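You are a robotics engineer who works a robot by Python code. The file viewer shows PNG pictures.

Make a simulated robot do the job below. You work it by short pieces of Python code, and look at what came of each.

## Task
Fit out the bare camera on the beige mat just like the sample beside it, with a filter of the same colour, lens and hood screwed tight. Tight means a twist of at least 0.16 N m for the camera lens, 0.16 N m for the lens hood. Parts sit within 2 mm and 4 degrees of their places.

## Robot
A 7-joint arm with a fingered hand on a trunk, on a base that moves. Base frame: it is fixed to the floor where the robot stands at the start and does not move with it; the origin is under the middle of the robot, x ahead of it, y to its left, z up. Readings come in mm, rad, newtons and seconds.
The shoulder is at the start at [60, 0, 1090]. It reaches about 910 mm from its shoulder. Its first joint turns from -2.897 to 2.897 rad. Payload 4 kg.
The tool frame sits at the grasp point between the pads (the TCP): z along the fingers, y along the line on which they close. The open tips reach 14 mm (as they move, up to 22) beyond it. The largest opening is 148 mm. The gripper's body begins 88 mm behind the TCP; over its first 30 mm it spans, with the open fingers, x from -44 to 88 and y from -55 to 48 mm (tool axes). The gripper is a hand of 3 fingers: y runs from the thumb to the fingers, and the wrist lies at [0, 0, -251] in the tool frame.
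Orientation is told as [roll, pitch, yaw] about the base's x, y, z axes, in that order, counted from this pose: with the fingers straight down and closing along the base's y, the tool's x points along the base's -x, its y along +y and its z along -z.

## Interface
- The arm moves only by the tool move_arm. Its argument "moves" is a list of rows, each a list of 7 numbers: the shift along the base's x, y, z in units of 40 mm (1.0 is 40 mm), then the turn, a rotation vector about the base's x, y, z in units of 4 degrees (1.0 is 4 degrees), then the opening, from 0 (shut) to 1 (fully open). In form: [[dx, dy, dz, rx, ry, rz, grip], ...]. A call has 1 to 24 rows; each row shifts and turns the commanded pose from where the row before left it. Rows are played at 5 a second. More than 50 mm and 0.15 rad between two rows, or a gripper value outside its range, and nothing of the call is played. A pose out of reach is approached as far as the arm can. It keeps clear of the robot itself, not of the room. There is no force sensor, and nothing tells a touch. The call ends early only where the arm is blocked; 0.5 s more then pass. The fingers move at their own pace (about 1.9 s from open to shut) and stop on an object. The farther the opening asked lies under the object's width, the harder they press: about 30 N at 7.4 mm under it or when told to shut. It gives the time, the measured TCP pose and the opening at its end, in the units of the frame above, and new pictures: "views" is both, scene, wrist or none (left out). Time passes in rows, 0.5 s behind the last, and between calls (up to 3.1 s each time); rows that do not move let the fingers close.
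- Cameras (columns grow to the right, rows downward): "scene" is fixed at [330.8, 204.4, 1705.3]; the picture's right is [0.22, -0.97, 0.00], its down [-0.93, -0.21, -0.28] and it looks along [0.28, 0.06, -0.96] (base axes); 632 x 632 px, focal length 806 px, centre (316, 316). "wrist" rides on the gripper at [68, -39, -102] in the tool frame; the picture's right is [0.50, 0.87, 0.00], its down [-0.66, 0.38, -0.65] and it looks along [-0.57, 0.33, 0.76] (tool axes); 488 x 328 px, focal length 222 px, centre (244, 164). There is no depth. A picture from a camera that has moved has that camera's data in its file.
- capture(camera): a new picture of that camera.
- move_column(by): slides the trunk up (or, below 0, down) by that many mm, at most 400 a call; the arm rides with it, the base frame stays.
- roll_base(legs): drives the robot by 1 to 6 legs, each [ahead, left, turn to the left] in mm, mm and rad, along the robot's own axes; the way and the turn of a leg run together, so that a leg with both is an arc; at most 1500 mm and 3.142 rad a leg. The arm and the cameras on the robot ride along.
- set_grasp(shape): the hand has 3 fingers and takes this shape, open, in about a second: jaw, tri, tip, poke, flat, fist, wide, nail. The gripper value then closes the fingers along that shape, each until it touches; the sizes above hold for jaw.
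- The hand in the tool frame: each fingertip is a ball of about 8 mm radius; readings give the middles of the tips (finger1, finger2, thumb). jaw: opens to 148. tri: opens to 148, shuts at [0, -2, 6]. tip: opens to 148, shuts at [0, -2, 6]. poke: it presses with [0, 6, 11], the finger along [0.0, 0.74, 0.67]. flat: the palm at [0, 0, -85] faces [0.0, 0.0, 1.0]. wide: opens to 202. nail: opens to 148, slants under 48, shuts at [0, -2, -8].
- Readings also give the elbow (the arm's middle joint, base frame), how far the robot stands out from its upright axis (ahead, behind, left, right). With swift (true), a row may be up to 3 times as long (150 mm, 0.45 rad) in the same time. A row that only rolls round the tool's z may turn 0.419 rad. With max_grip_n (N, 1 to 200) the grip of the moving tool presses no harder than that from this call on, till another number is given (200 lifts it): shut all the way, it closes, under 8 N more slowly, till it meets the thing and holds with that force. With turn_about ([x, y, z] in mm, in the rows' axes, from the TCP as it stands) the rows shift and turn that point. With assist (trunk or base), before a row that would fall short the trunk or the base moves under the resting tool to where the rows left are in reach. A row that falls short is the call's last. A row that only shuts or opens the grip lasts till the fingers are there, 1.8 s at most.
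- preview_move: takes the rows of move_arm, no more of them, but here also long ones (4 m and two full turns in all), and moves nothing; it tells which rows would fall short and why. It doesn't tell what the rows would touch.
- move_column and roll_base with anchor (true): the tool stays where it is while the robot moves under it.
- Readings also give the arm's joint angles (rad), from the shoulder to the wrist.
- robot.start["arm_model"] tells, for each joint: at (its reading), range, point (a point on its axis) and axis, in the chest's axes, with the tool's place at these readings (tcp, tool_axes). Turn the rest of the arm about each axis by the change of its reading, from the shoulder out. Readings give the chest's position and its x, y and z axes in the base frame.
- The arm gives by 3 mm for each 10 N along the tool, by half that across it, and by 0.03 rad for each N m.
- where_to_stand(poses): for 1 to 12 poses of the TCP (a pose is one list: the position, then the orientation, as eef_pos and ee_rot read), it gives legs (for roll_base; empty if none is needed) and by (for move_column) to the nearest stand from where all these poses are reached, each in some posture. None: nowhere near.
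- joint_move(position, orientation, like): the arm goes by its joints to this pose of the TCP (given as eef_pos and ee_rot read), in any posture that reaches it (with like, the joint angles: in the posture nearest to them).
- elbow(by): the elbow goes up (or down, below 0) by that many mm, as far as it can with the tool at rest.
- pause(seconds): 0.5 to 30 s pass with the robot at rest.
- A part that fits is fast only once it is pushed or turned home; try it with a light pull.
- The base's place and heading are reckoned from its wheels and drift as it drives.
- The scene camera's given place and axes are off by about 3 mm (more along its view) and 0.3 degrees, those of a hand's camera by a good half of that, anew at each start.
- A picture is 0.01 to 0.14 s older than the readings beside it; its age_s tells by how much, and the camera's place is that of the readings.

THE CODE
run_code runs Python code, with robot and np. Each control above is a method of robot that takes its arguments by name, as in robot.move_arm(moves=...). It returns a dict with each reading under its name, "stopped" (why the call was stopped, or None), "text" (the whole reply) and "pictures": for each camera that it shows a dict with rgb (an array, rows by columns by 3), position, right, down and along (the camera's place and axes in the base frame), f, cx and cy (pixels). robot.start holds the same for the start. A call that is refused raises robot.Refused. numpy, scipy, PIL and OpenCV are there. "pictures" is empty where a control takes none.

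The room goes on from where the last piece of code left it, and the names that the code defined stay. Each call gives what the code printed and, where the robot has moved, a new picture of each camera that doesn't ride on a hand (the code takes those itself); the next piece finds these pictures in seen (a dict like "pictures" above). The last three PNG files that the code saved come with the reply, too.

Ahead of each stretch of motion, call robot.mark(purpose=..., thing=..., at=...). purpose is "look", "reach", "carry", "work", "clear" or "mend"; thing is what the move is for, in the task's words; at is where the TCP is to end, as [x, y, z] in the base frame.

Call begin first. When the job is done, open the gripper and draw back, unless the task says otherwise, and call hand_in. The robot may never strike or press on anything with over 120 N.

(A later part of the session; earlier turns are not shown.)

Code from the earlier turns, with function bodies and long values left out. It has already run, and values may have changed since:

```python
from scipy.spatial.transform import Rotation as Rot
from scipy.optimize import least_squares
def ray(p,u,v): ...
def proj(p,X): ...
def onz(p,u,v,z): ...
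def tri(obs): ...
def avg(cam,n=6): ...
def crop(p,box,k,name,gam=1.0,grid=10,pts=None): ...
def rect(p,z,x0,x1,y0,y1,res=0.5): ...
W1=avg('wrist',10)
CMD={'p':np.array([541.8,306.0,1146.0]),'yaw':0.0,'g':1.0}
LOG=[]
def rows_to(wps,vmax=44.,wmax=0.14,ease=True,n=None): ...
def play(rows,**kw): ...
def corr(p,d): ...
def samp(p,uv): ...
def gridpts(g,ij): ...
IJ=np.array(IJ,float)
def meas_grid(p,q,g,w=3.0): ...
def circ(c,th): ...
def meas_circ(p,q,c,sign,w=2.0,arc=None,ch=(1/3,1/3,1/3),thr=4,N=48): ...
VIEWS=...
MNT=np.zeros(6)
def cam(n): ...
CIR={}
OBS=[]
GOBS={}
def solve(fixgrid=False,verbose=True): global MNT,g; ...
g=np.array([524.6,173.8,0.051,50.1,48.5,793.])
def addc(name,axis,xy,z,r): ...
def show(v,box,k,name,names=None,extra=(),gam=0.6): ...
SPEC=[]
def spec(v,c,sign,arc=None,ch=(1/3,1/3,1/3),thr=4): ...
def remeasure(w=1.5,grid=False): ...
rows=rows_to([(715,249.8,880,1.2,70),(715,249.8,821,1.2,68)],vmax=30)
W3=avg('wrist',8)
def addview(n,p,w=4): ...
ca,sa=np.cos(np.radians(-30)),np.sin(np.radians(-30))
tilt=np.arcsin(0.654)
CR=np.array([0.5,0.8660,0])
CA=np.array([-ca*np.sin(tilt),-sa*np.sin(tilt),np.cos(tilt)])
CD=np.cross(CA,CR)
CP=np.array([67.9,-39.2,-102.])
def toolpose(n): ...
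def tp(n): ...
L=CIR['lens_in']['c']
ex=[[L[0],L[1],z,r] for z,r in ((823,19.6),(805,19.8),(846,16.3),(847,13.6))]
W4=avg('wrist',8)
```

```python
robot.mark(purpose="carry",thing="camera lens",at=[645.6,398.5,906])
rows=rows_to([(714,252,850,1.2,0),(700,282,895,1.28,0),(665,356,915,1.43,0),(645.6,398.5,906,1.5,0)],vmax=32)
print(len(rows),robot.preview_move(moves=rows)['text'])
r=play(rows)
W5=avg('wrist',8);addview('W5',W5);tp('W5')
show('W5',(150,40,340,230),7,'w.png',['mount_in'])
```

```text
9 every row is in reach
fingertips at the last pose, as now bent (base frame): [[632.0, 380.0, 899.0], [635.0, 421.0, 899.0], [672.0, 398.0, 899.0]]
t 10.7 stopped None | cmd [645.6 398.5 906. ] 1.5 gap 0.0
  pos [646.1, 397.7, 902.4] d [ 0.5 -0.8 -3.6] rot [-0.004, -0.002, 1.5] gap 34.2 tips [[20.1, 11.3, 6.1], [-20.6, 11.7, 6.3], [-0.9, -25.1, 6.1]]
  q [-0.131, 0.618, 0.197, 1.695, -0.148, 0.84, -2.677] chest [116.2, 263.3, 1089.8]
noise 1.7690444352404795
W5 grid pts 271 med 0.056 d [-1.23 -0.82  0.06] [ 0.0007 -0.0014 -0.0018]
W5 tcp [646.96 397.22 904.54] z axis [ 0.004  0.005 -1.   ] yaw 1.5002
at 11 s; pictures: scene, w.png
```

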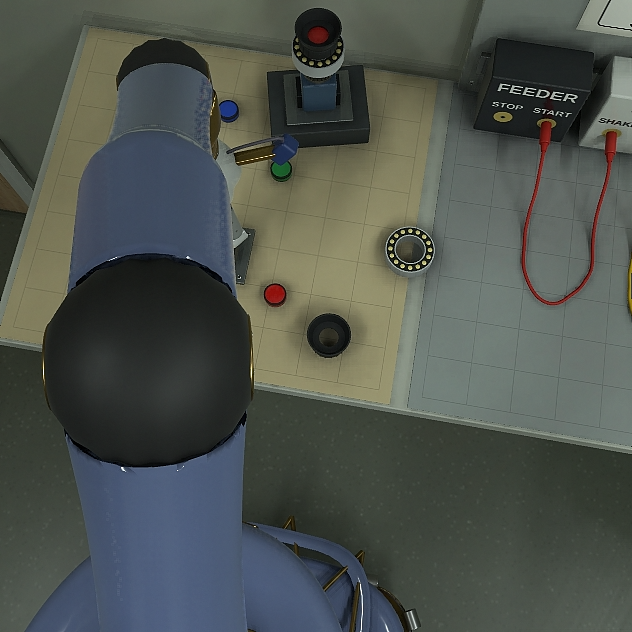

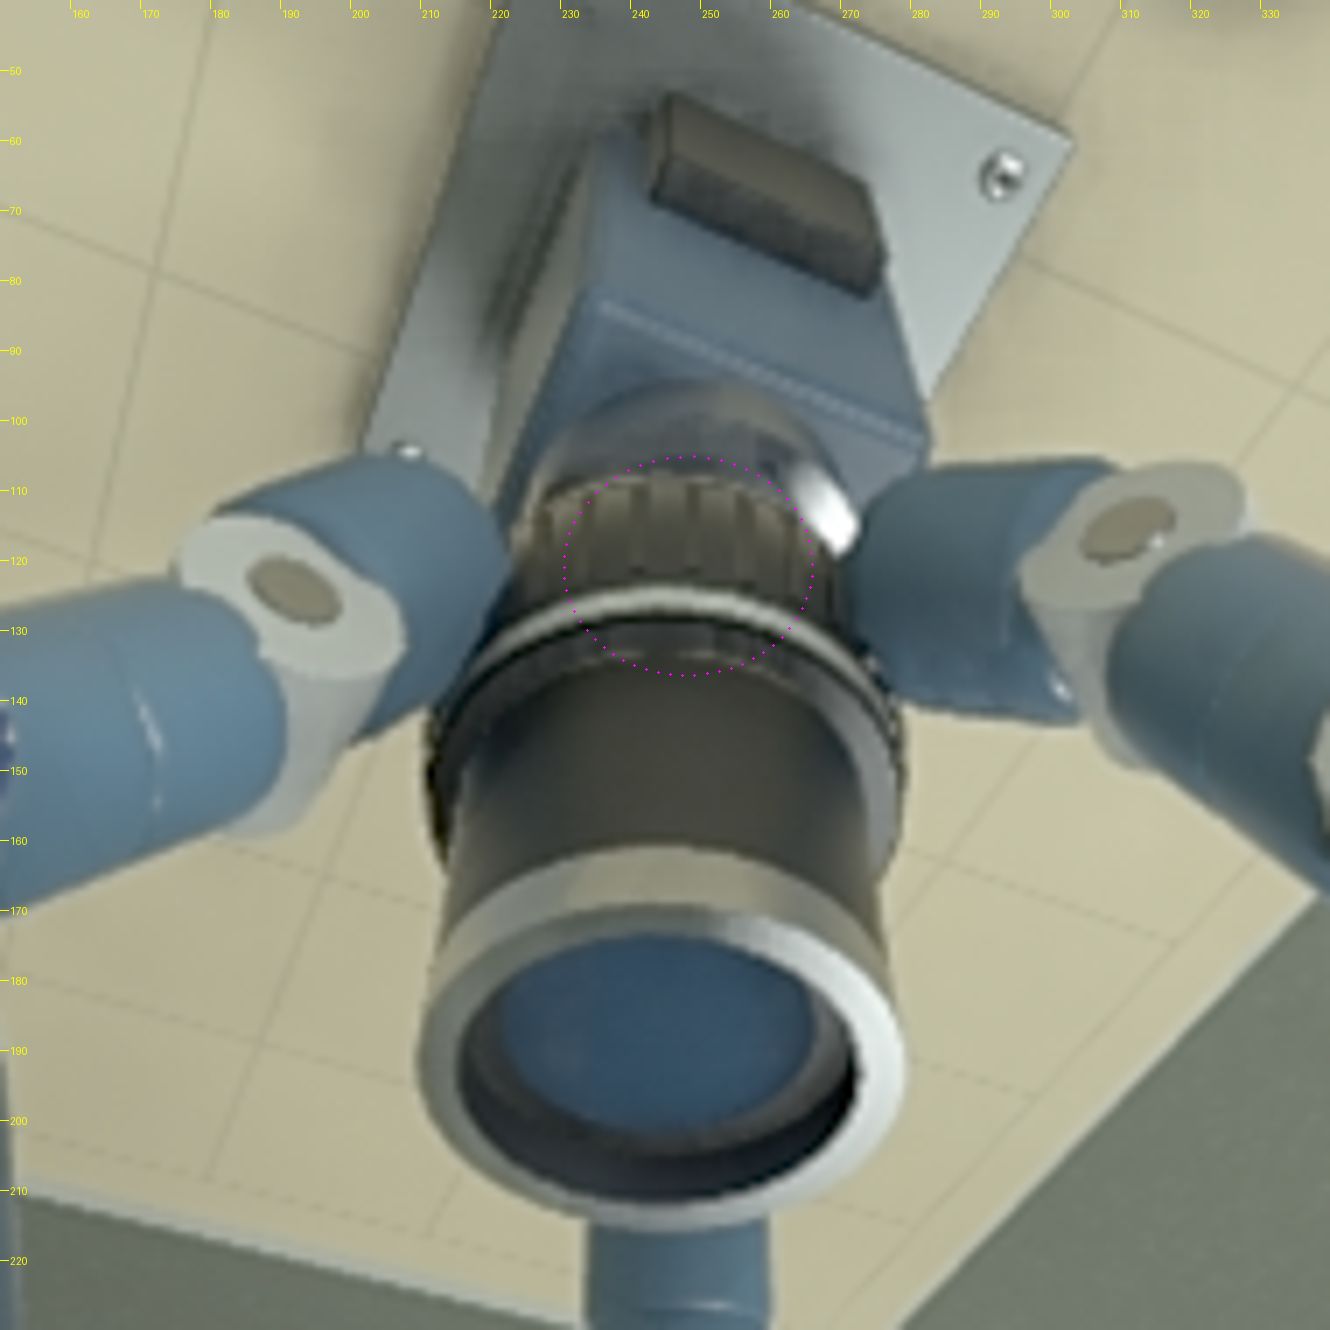

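```python
def bodycam(q,pose):
    """camera expressed in the frame of a body at pose (x,y,z,rx,ry)"""
    Rm=Rot.from_rotvec([pose[3],pose[4],0]).as_matrix();o=dict(q)
    o['position']=Rm.T@(q['position']-pose[:3])
    for k in('right','down','along'): o[k]=Rm.T@q[k]
    return o
def fitbody(v,model,pose,ws=(3,2,1.2),tilt_sd=0.05,verbose=True,zsd=50):
    p=VIEWS[v]['p'];q=cam(v);pose=np.array(pose,float);p0=pose.copy()
    for w in ws:
        ms=[(c,meas_circ(p,bodycam(q,pose),[0,0,c[0],c[1]],c[2],w,c[3],c[4] if len(c)>4 else (1/3,1/3,1/3),3,72)) for c in model]
        ms=[(c,m) for c,m in ms if m is not None]
        def res(x,split=False):
            b=bodycam(q,x);o=[((proj(b,circ([0,0,c[0],c[1]],m[0]))-m[1])*m[2]).sum(1)/0.25 for c,m in ms]
            if split: return o
            a=np.concatenate(o);return np.r_[np.sign(a)*np.sqrt(np.log1p(a*a)),(x[3:]-p0[3:])/tilt_sd,(x[2]-p0[2])/zsd]
        s=least_squares(res,pose,x_scale=[1,1,1,.02,.02]);pose=s.x
    if verbose: print(v,'pose',np.round(pose[:3],2),'tilt deg',np.round(np.degrees(pose[3:]),2),[(len(a),round(float(np.median(a))*.25,2),round(float(np.std(a))*.25,2)) for a in res(pose,True)])
    return pose
def fitcirc(v,pose,c,fix='r',ws=(2,1.2,1.2)):
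    p=VIEWS[v]['p'];b=bodycam(cam(v),np.array(pose,float));c=list(c)
    for w in ws:
        m=meas_circ(p,b,[0,0,c[0],c[1]],c[2],w,c[3],c[4] if len(c)>4 else (1/3,1/3,1/3),3,72)
        h0,r0=c[:2]
        def res(x):
            a=((proj(b,circ([0,0,x[0],x[1]],m[0]))-m[1])*m[2]).sum(1)/0.25
            return np.r_[np.sign(a)*np.sqrt(np.log1p(a*a)),(x[1]-r0)/(0.01 if fix=='r' else 3),(x[0]-h0)/(0.01 if fix=='h' else 5)]
        s=least_squares(res,c[:2]);c[0],c[1]=s.x
    print('circle',np.round(c[:2],2),len(m[0]),round(np.std(s.fun[:-2])*.25,2));return c
def showbody(v,model,pose,box,k,name,extra=(),gam=0.6):
    th=np.linspace(0,2*np.pi,60,endpoint=False);b=bodycam(cam(v),np.array(pose,float))
    pts=[proj(b,circ([0,0,c[0],c[1]],th)) for c in model]+[proj(cam(v),circ(c,th)) for c in extra]
    return crop(VIEWS[v]['p'],box,k,name,gam,grid=10,pts=np.concatenate(pts))
L=CIR['lens_in']['c'];pose3=[L[0],L[1],g[5],0,0]
LM=[[53.85,13.67,1,None]]
LM.append(fitcirc('W3',pose3,[47,16.4,-1,(0,75)],None))
LM.append(fitcirc('W3',pose3,[24.5,19.3,1,(0,65)],None))
LM.append(fitcirc('W3',pose3,[21.8,19.7,-1,(0,55)],None))
LM.append([53.75,16.46,1,[(115,35),(-115,35)],(1,0,-1)])
fitbody('W3',LM,pose3)
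fitbody('W4',LM,pose3)
t5,R5=toolpose('W5')
p5=fitbody('W5',LM,[t5[0],t5[1]+.5,t5[2]-22,0,0])
M=CIR['mount_in']['c'];print('mount',M,'lens-mount',p5[:3]-M[:3])
for n,ps in (('W3',np.array(pose3)),('W5',p5)):
    t,Rw=toolpose(n);print('lens bottom in tool',np.round(Rw.T@(ps[:3]-t),2))
showbody('W5',LM,p5,(200,85,295,222),9,'w.png',[M,[M[0],M[1],M[2],17],[M[0],M[1],M[2]-8,17]])
```

```text
circle [48.49 16.25] 29 0.12
circle [24.47 19.22] 26 0.1
circle [23.05 19.85] 23 0.06
W3 pose [714.47 249.48 799.41] tilt deg [0.04 0.09] [(72, -0.02, 0.09), (29, -0.0, 0.19), (26, -0.01, 0.1), (23, -0.0, 0.07), (30, 0.05, 0.09)]
W4 pose [714.76 249.34 800.57] tilt deg [0.25 0.45] [(72, -0.01, 0.09), (29, 0.01, 0.12), (26, -0.08, 0.1), (23, 0.05, 0.1), (30, -0.0, 0.11)]
W5 pose [647.36 398.29 883.2 ] tilt deg [0.11 0.57] [(72, 0.03, 0.12), (27, -0.01, 0.12), (26, 0.02, 0.13), (22, -0.0, 0.11), (30, -0.09, 0.25)]
mount [645.1661156  398.17902052 868.1554718   12.59422525] lens-mount [ 2.19073579  0.10704655 15.04776345]
lens bottom in tool [-0.87 -0.23 21.64]
lens bottom in tool [-0.98 -0.24 21.34]
at 11 s; pictures: w.png
```

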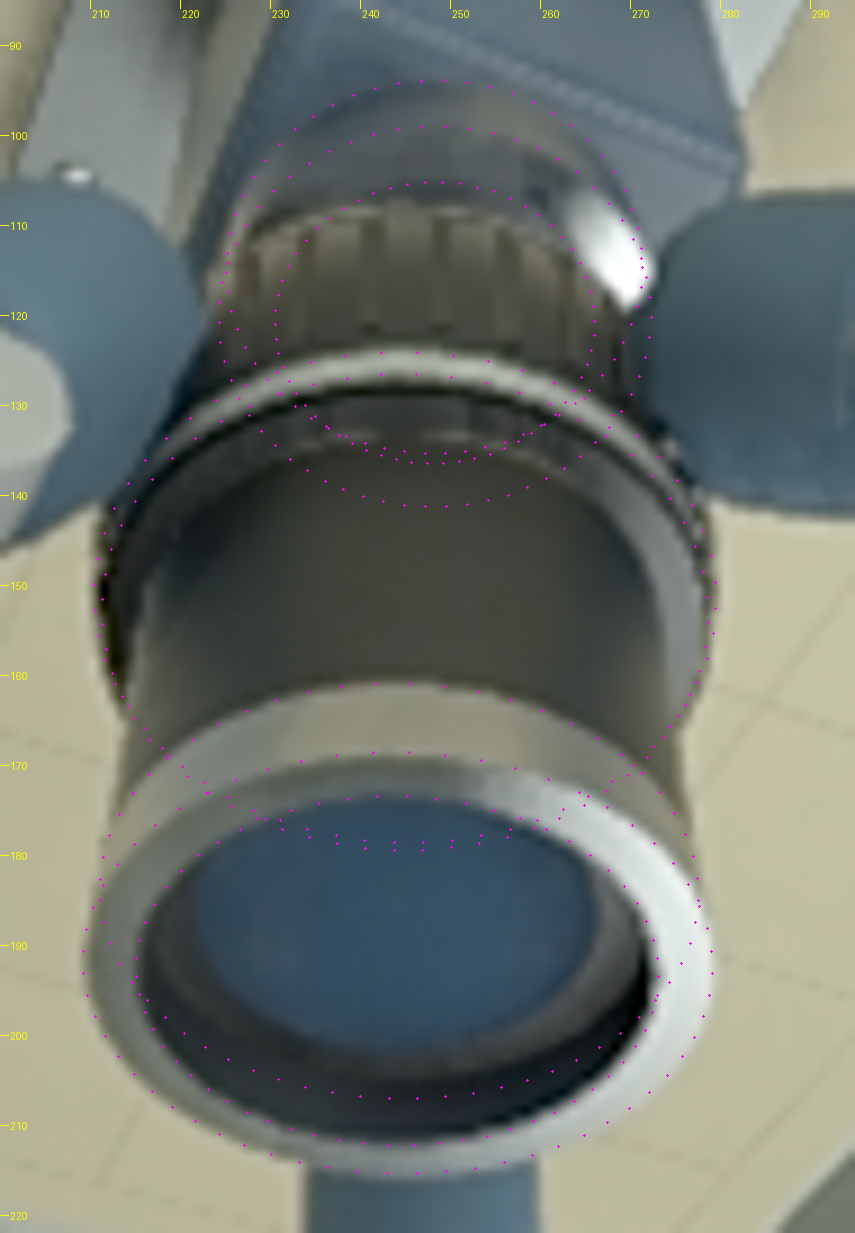

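```python
robot.mark(purpose="carry",thing="camera lens",at=[643.5,398.4,893.5])
r=play(rows_to([(643.5,398.4,893.5,1.7,0)],n=3))
W6=avg('wrist',8);addview('W6',W6);tp('W6')
t,Rw=toolpose('W6')
p6=fitbody('W6',LM,[*(t+Rw@[-1,-.24,21.3]),0,0])
print('lens-mount',p6[:3]-M[:3],'in tool',Rw.T@(p6[:3]-t))
showbody('W6',LM,p6,(200,85,295,222),9,'w.png',[[M[0],M[1],M[2],17],[M[0],M[1],M[2]-8,17]])
```

```text
t 11.7 stopped None | cmd [643.5 398.4 893.5] 1.7 gap 0.0
  pos [644.9, 399.9, 893.7] d [1.4 1.5 0.2] rot [-0.003, -0.002, 1.703] gap 34.2 tips [[20.1, 11.3, 6.1], [-20.6, 11.7, 6.3], [-0.9, -25.1, 6.1]]
  q [-0.096, 0.641, 0.248, 1.703, -0.195, 0.822, -2.841] chest [116.2, 263.3, 1089.8]
noise 1.847126800613099
W6 grid pts 249 med 0.054 d [-0.16 -0.29  0.52] [-0.0003  0.0001 -0.0008]
W6 tcp [645.45 398.61 894.3 ] z axis [ 0.0005  0.005  -1.    ] yaw 1.7036
W6 pose [645.58 399.69 872.92] tilt deg [-0.15  0.71] [(72, 0.05, 0.12), (27, -0.03, 0.14), (26, 0.0, 0.12), (22, -0.0, 0.09), (30, -0.12, 0.33)]
lens-mount [0.41441536 1.5129528  4.76258553] in tool [-0.95406172 -0.24507201 21.39126638]
at 12 s; pictures: scene, w.png
```

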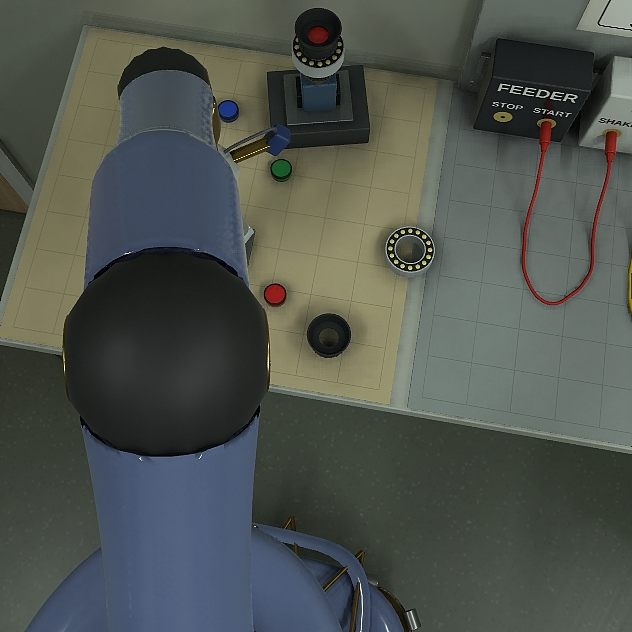

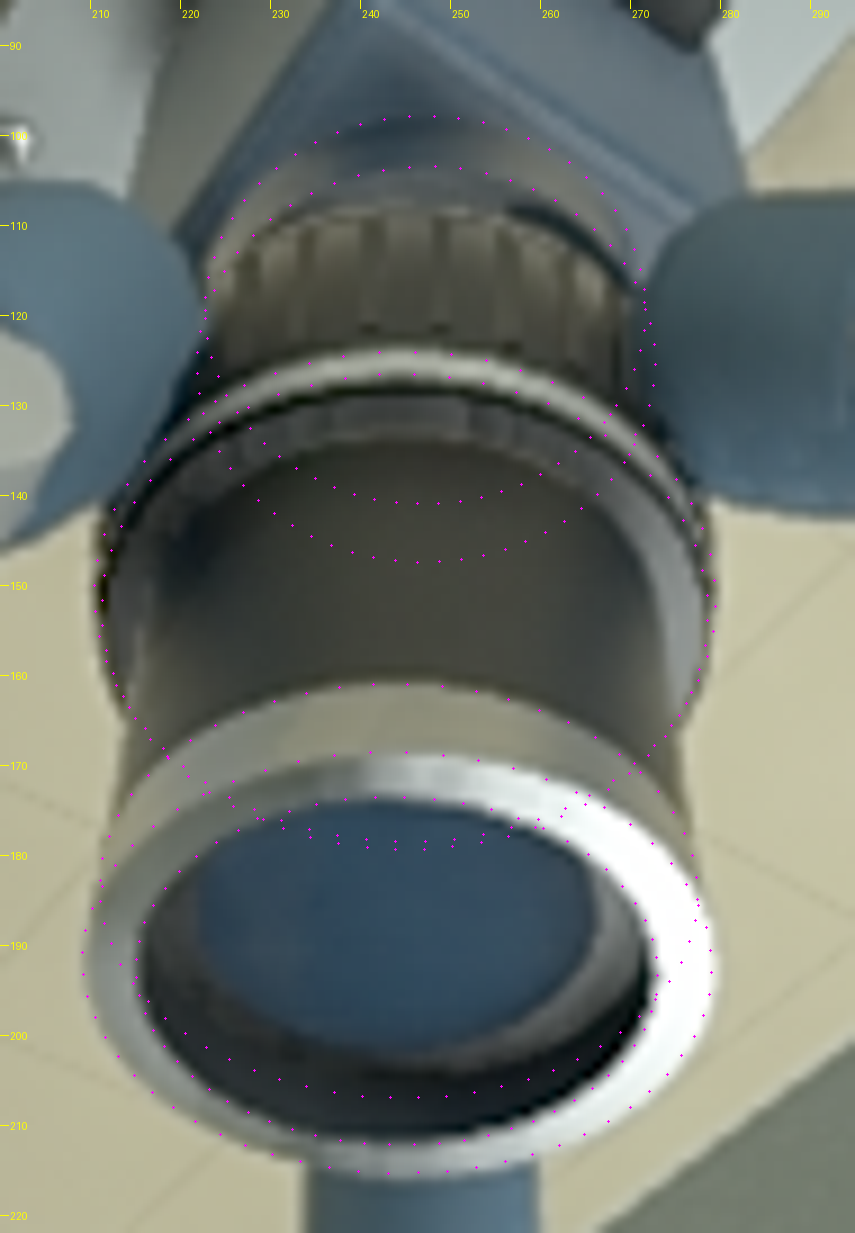

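```python
def chk(n,model,off,ref,box=(200,85,295,222),k=8,extra=()):
    p=avg('wrist',8);addview(n,p);tp(n);t,Rw=toolpose(n)
    ps=fitbody(n,model,[*(t+Rw@np.array(off,float)),0,0])
    print('part-ref',np.round(ps[:3]-ref,2),'in tool',np.round(Rw.T@(ps[:3]-t),2),'tcp-cmd',np.round(t-CMD['p'],2))
    showbody(n,model,ps,box,k,'w.png',extra)
    return ps
def step(dx,dy,dz,dyaw=0,gap=None,n=2,**kw):
    gap=CMD['g']*148 if gap is None else gap
    return play(rows_to([(*(CMD['p']+[dx,dy,dz]),CMD['yaw']+dyaw,gap)],n=n),**kw)
robot.mark(purpose="carry",thing="camera lens",at=[643.1,397,889.8])
r=step(-0.4,-1.4,-3.7)
p7=chk('W7',LM,[-1,-.24,21.3],M[:3])
```

```text
t 12.4 stopped None | cmd [643.1 397.  889.8] 1.7 gap 0.0
  pos [644.1, 399.3, 889.1] d [ 1.   2.3 -0.7] rot [-0.002, -0.002, 1.701] gap 34.2 tips [[20.1, 11.3, 6.1], [-20.6, 11.7, 6.3], [-0.9, -25.1, 6.1]]
  q [-0.096, 0.648, 0.246, 1.709, -0.199, 0.81, -2.84] chest [116.3, 263.2, 1089.8]
noise 2.1897013493869686
W7 grid pts 247 med 0.044 d [-1.2  -0.21 -2.1 ] [-0.0004  0.0007 -0.0029]
W7 tcp [644.89 397.39 889.23] z axis [ 0.0002  0.0048 -1.    ] yaw 1.7016
W7 pose [645.   398.43 867.86] tilt deg [-0.15  0.77] [(72, 0.04, 0.12), (27, -0.02, 0.12), (26, -0.01, 0.13), (22, -0.01, 0.09), (30, -0.15, 0.28)]
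part-ref [-0.17  0.26 -0.3 ] in tool [-0.92 -0.23 21.38] tcp-cmd [ 1.79  0.39 -0.57]
at 12 s; pictures: scene, w.png
```

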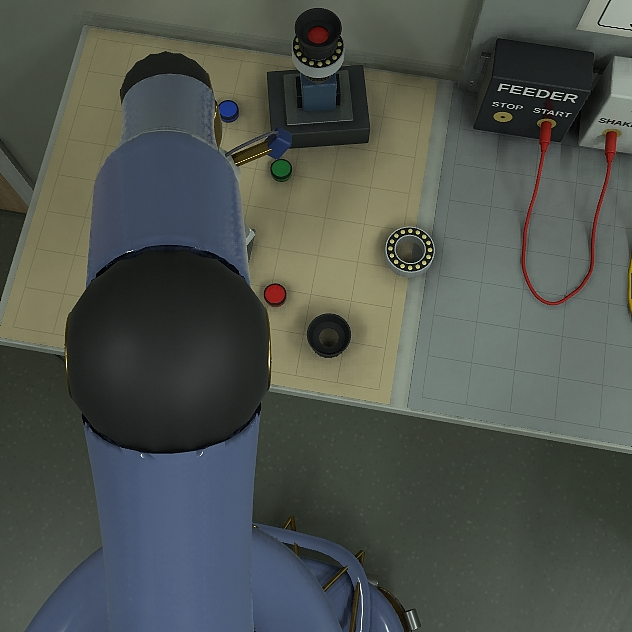

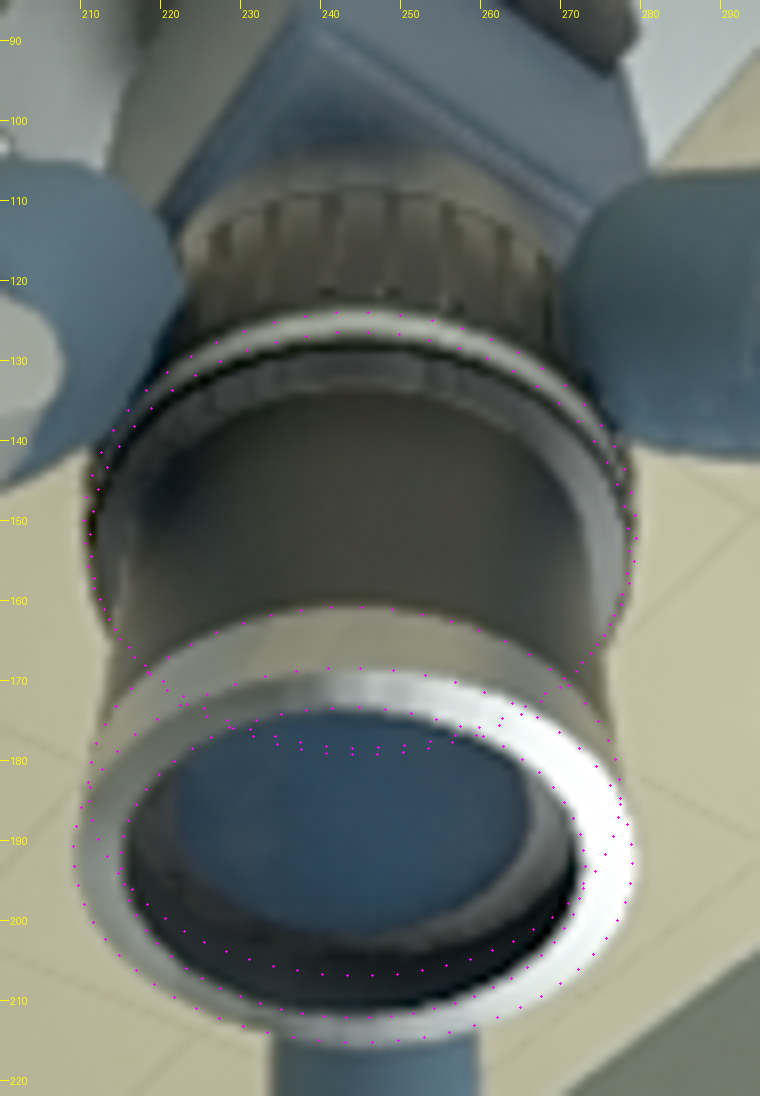

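```python
robot.mark(purpose="carry",thing="camera lens",at=[643.2,396.8,885.8])
r=step(0.1,-0.2,-4.0,n=3)
p8=chk('W8',LM,[-1,-.24,21.3],M[:3])
```

```text
t 13.4 stopped None | cmd [643.2 396.8 885.8] 1.7 gap 0.0
  pos [643.7, 398.0, 887.7] d [0.5 1.2 1.9] rot [-0.005, -0.002, 1.701] gap 33.8 tips [[20.1, 11.3, 6.1], [-20.6, 11.7, 6.3], [-0.9, -25.1, 6.1]]
  q [-0.096, 0.651, 0.246, 1.709, -0.201, 0.803, -2.838] chest [115.8, 263.1, 1089.9]
noise 1.9382080228153653
W8 grid pts 251 med 0.049 d [-1.25 -0.32 -0.33] [ 0.0007 -0.001  -0.0015]
W8 tcp [645.11 397.03 887.95] z axis [ 0.0026  0.0052 -1.    ] yaw 1.7016
W8 pose [645.16 397.99 867.03] tilt deg [-0.17  0.11] [(72, 0.03, 0.1), (28, -0.05, 0.16), (26, 0.01, 0.13), (23, 0.0, 0.1), (30, -0.07, 0.29)]
part-ref [-0.01 -0.19 -1.13] in tool [-0.85 -0.1  20.93] tcp-cmd [1.91 0.23 2.15]
at 13 s; pictures: scene, w.png
```

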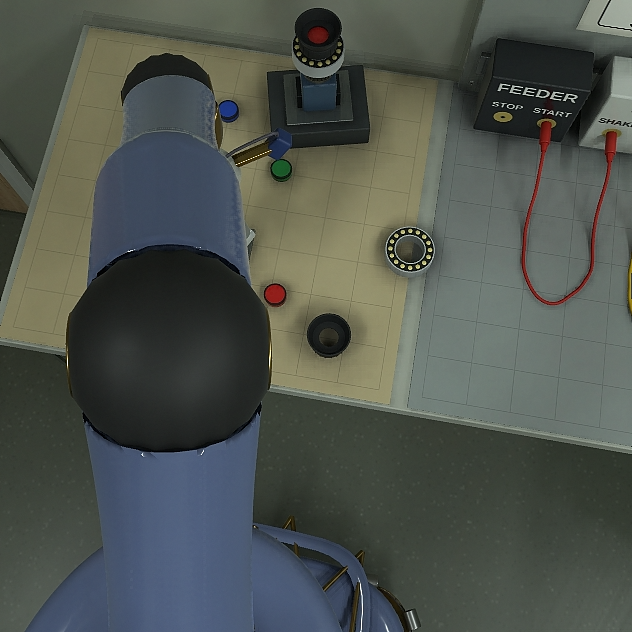

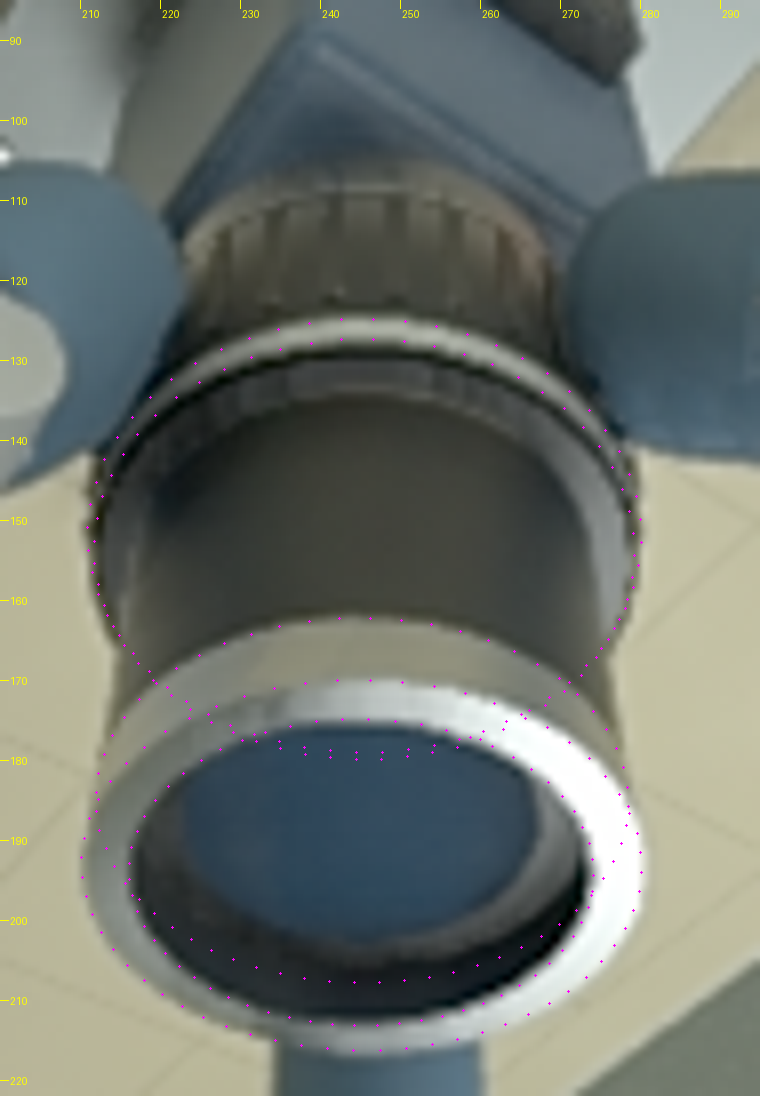

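```python
def turn(a,rate=0.35,gap=None):
    gq=CMD['g'] if gap is None else gap/148
    n=int(np.ceil(abs(a)/rate+0.8));w=np.ones(n)
    if n>=3: w[0]=w[-1]=0.6
    w=w/w.sum()*a
    return [[0,0,0,0,0,np.degrees(x)/4,gq] for x in w]
robot.mark(purpose="work",thing="camera lens",at=[643.2,396.8,885.8])
r=play(turn(-2.85))
p9=chk('W9',LM,[-1,-.24,21.3],M[:3])
```

```text
t 15.6 stopped None | cmd [643.2 396.8 885.8] -1.15 gap 0.0
  pos [645.9, 400.1, 886.1] d [2.7 3.3 0.3] rot [0.006, 0.004, -1.146] gap 36.0 tips [[20.5, 11.9, 6.9], [-21.0, 12.3, 5.0], [0.2, -24.6, 4.7]]
  q [-0.606, 0.684, -0.445, 1.707, 0.38, 0.833, -0.435] chest [116.2, 263.4, 1089.7]
noise 1.6290488372155678
W9 grid pts 296 med 0.061 d [ 0.27 -0.64 -1.62] [-0.0001 -0.0007 -0.0014]
W9 tcp [644.56 398.76 887.35] z axis [ 0.0032  0.0036 -1.    ] yaw -1.1431
W9 pose [644.9  398.26 866.81] tilt deg [0.   0.07] [(72, -0.02, 0.09), (29, 0.0, 0.22), (26, -0.04, 0.14), (23, 0.0, 0.08), (20, 0.05, 0.08)]
part-ref [-0.27  0.08 -1.34] in tool [-0.63  0.01 20.54] tcp-cmd [1.36 1.96 1.55]
at 16 s; pictures: scene, w.png
```

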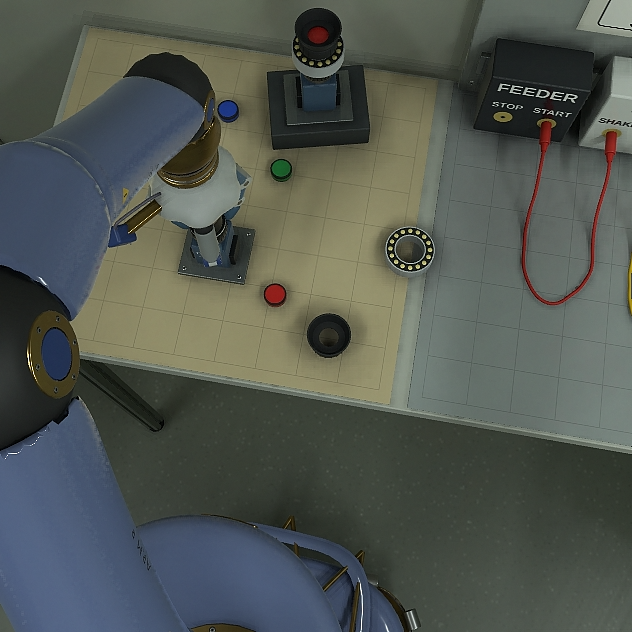

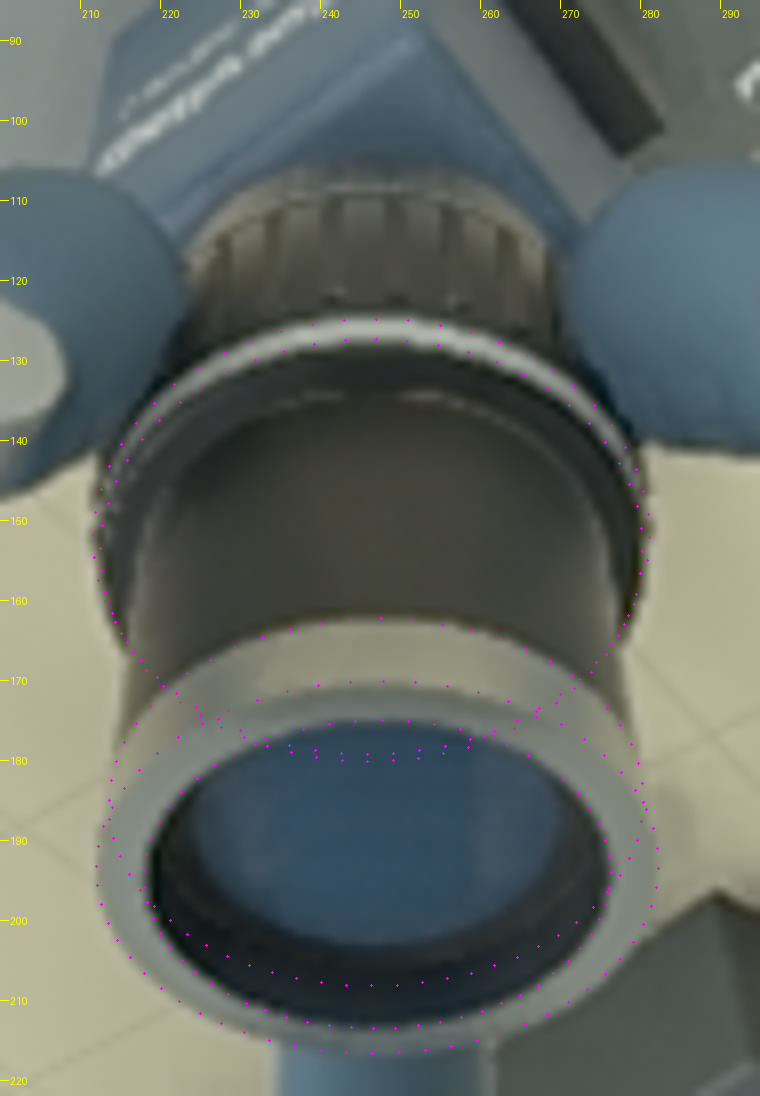

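```python
robot.mark(purpose="work",thing="camera lens",at=[644.0,398.0,885.5])
rows=[[0.8/40,1.2/40,-0.3/40,0,0,-np.degrees(0.14)/4,0]]+turn(-2.95)
print(robot.preview_move(moves=rows)['text'])
r=play(rows)
p10=chk('W10',LM,[-1,-.24,21.3],M[:3])
```

```text
every row is in reach
fingertips at the last pose, as now bent (base frame): [[643.0, 375.0, 879.0], [623.0, 412.0, 880.0], [667.0, 410.0, 880.0]]
t 18.2 stopped None | cmd [644.  398.  885.5] -4.24 gap 0.0
  pos [643.3, 397.3, 886.1] d [-0.7 -0.7  0.6] rot [-0.003, 0.004, 2.046] gap 36.0 tips [[20.1, 12.4, 4.8], [-21.0, 12.2, 5.9], [0.2, -25.9, 4.8]]
  q [-0.998, 0.965, -1.086, 1.712, 0.962, 1.087, 2.264] chest [115.9, 263.1, 1090.0]
noise 2.608558116098084
W10 grid pts 221 med 0.05 d [-2.06 -0.25 -0.1 ] [-0.0006 -0.0005 -0.0007]
W10 tcp [645.08 396.89 886.98] z axis [ 0.0057  0.0007 -1.    ] yaw 2.0463
W10 pose [645.23 398.08 866.3 ] tilt deg [-0.06 -0.08] [(72, 0.11, 0.13), (27, -0.06, 0.12), (26, -0.01, 0.1), (23, 0.01, 0.13), (20, -0.43, 0.11)]
part-ref [ 0.07 -0.1  -1.85] in tool [-1.03 -0.57 20.67] tcp-cmd [ 1.08 -1.11  1.48]
at 18 s; pictures: scene, w.png
```

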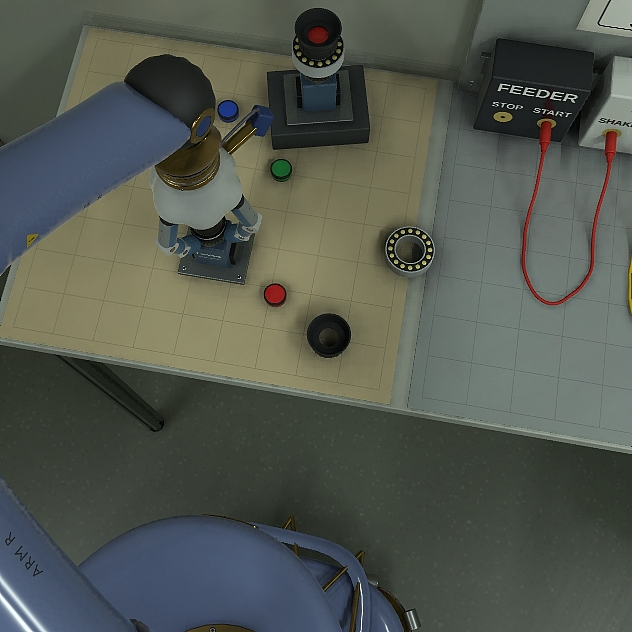

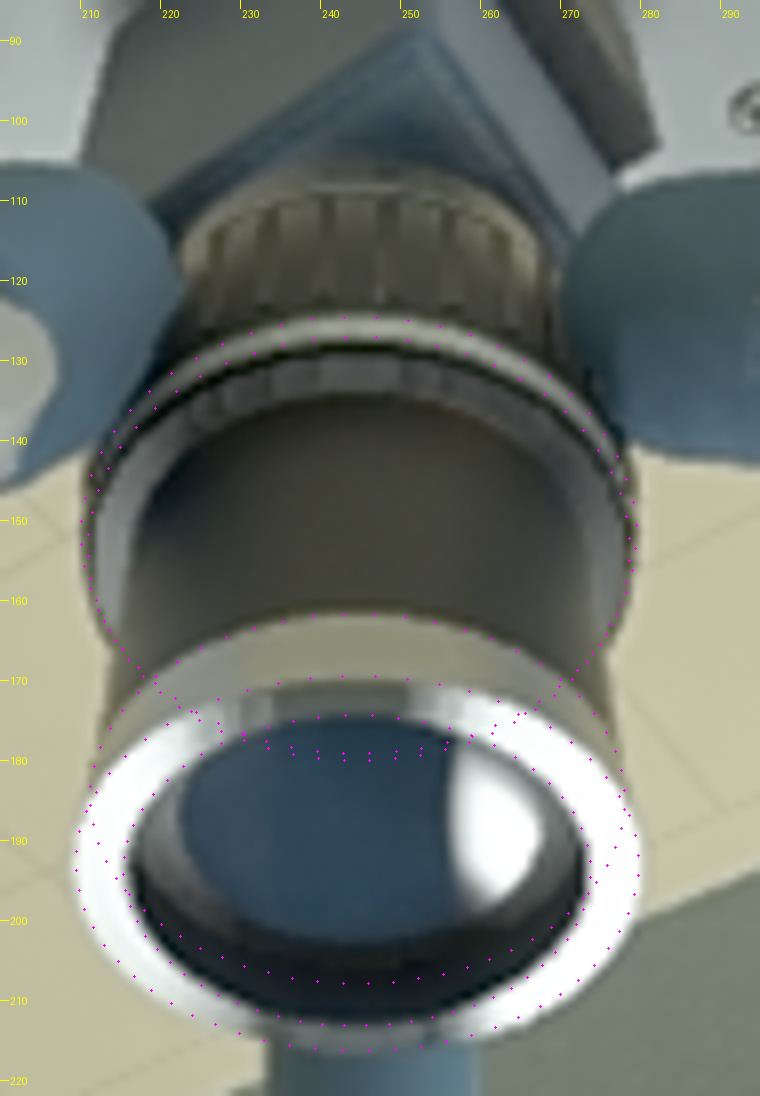

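```python
print(r['elbow'],r['stands out'])
crop(VIEWS['W9']['p'],(0,0,488,328),3,'a.png',0.6,grid=50)
crop(VIEWS['W10']['p'],(0,0,488,328),3,'b.png',0.6,grid=50)
crop(W1,(150,130,225,222),12,'c.png',0.55,grid=10)
```

```text
[357.9, 484.6, 1265.8] [621.0, 331.0, 338.0, 308.0]
at 18 s; pictures: a.png, b.png, c.png
```

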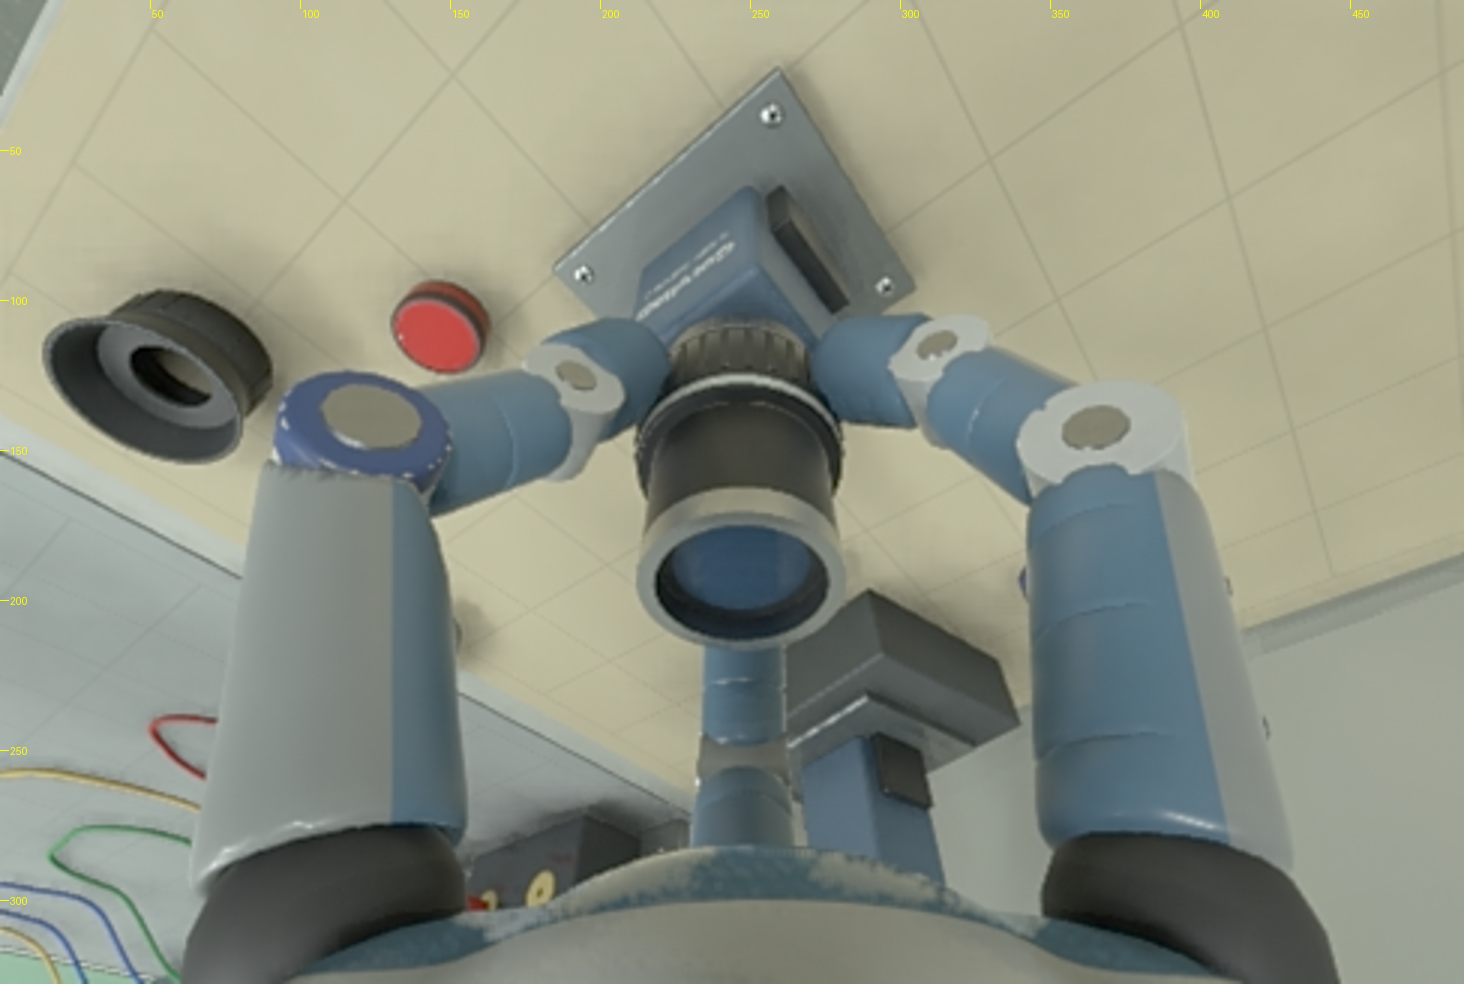

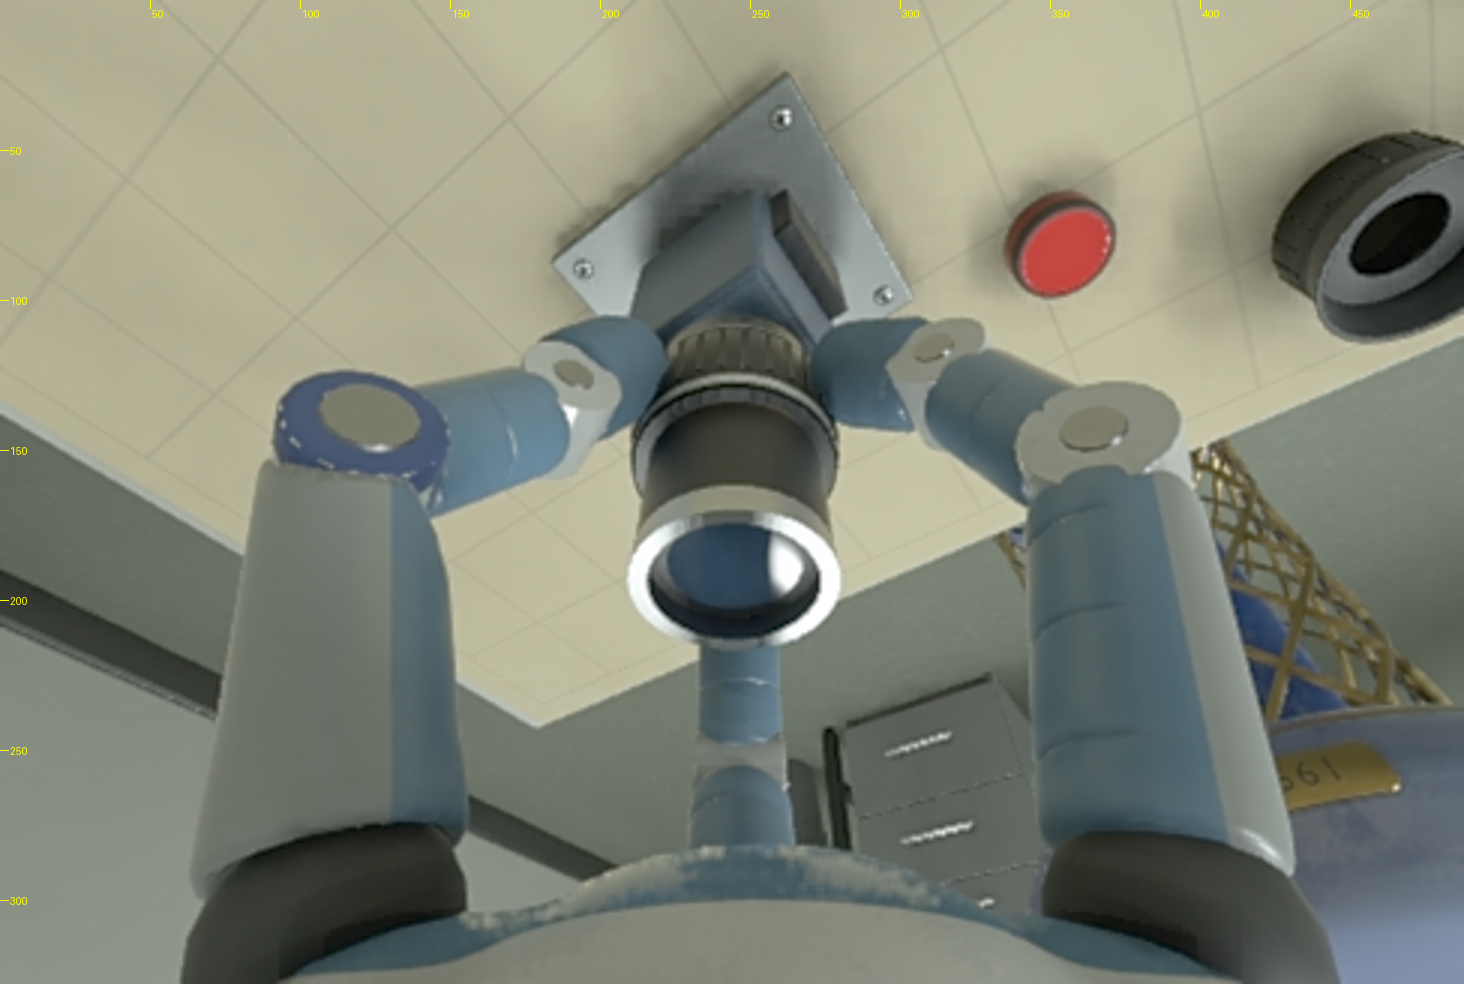

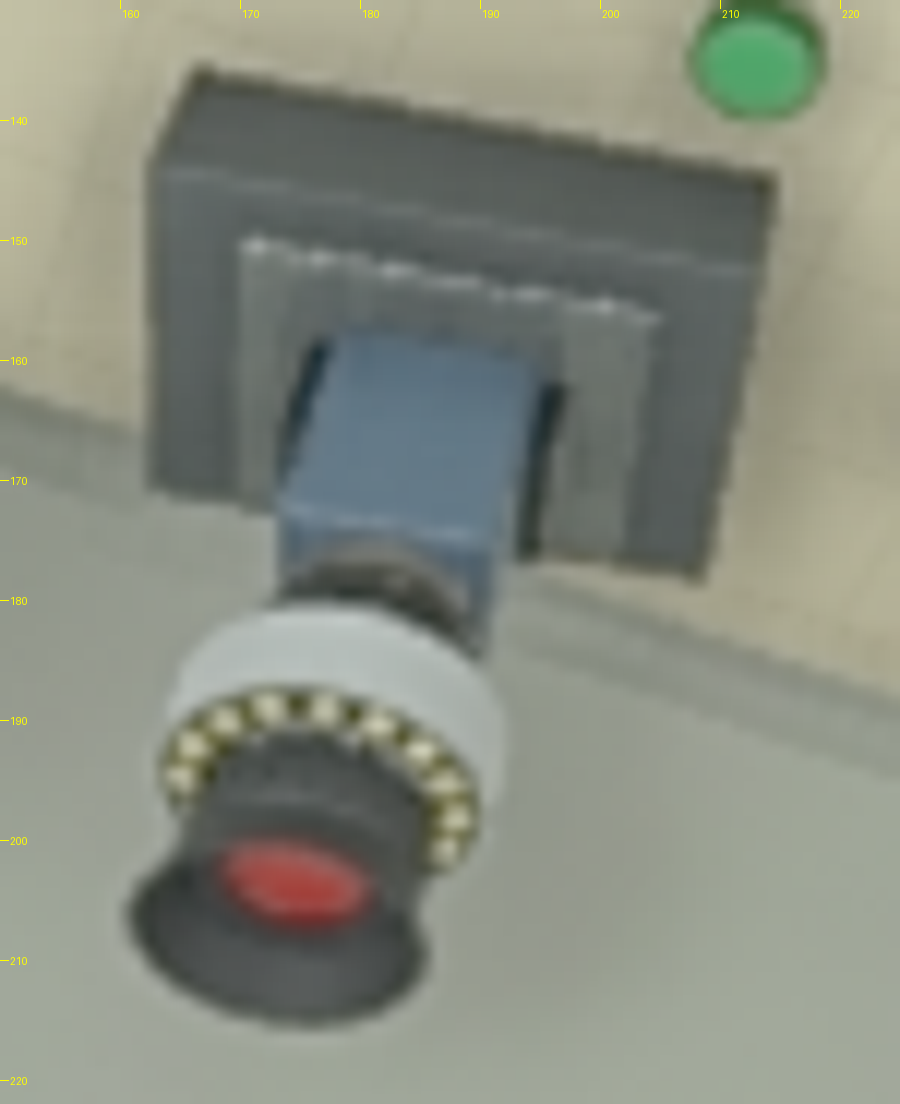

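```python
for k,o in {'pedtopFL':dict(S0=(271.8,135.5),W1=(213.4,152.8),W9=(294.3,217.5)),'pedbotFL':dict(S0=(273.3,149.8),W1=(214.7,144.3),W9=(289.8,196.8)),
 'plateFL':dict(S0=(287,124.5),W1=(205,156.3),W9=(289.3,232.8)),'barePlateFL':dict(S0=(178,272),W1=(283,97.5),W9=(259.8,23.2))}.items():
    X,e=tri([(cam(v),*uv) for v,uv in o.items()]);print(k,np.round(X,1),e)
sx=(854.5,320.3)
addc('s_hood_out','sample',sx,972,25);addc('s_hole','sample',sx,961,11);addc('s_ring_bo','sample',sx,940,27.6);addc('s_ring_bot','sample',sx,923,29.1)
show('S0',(280,0,360,100),12,'a.png',['s_hood_out','s_hole','s_ring_bo','s_ring_bot']);show('W1',(150,160,205,222),18,'b.png',['s_hood_out','s_hole','s_ring_bo','s_ring_bot'])
```

```text
pedtopFL [793.5 364.2 833.1] [array([0.18, 0.25]), array([0.02, 0.14]), array([ 0.04, -0.06])]
pedbotFL [792.1 363.7 801.3] [array([ 0.15, -0.2 ]), array([0.15, 0.28]), array([-0.58, -0.38])]
plateFL [807.3 348.9 841. ] [array([-0.35,  0.35]), array([-0.27,  0.12]), array([ 0.08, -0.08])]
barePlateFL [609.1 436.5 801.4] [array([0.22, 1.25]), array([-0.22,  0.74]), array([ 0.11, -0.27])]
at 18 s; pictures: a.png, b.png
```

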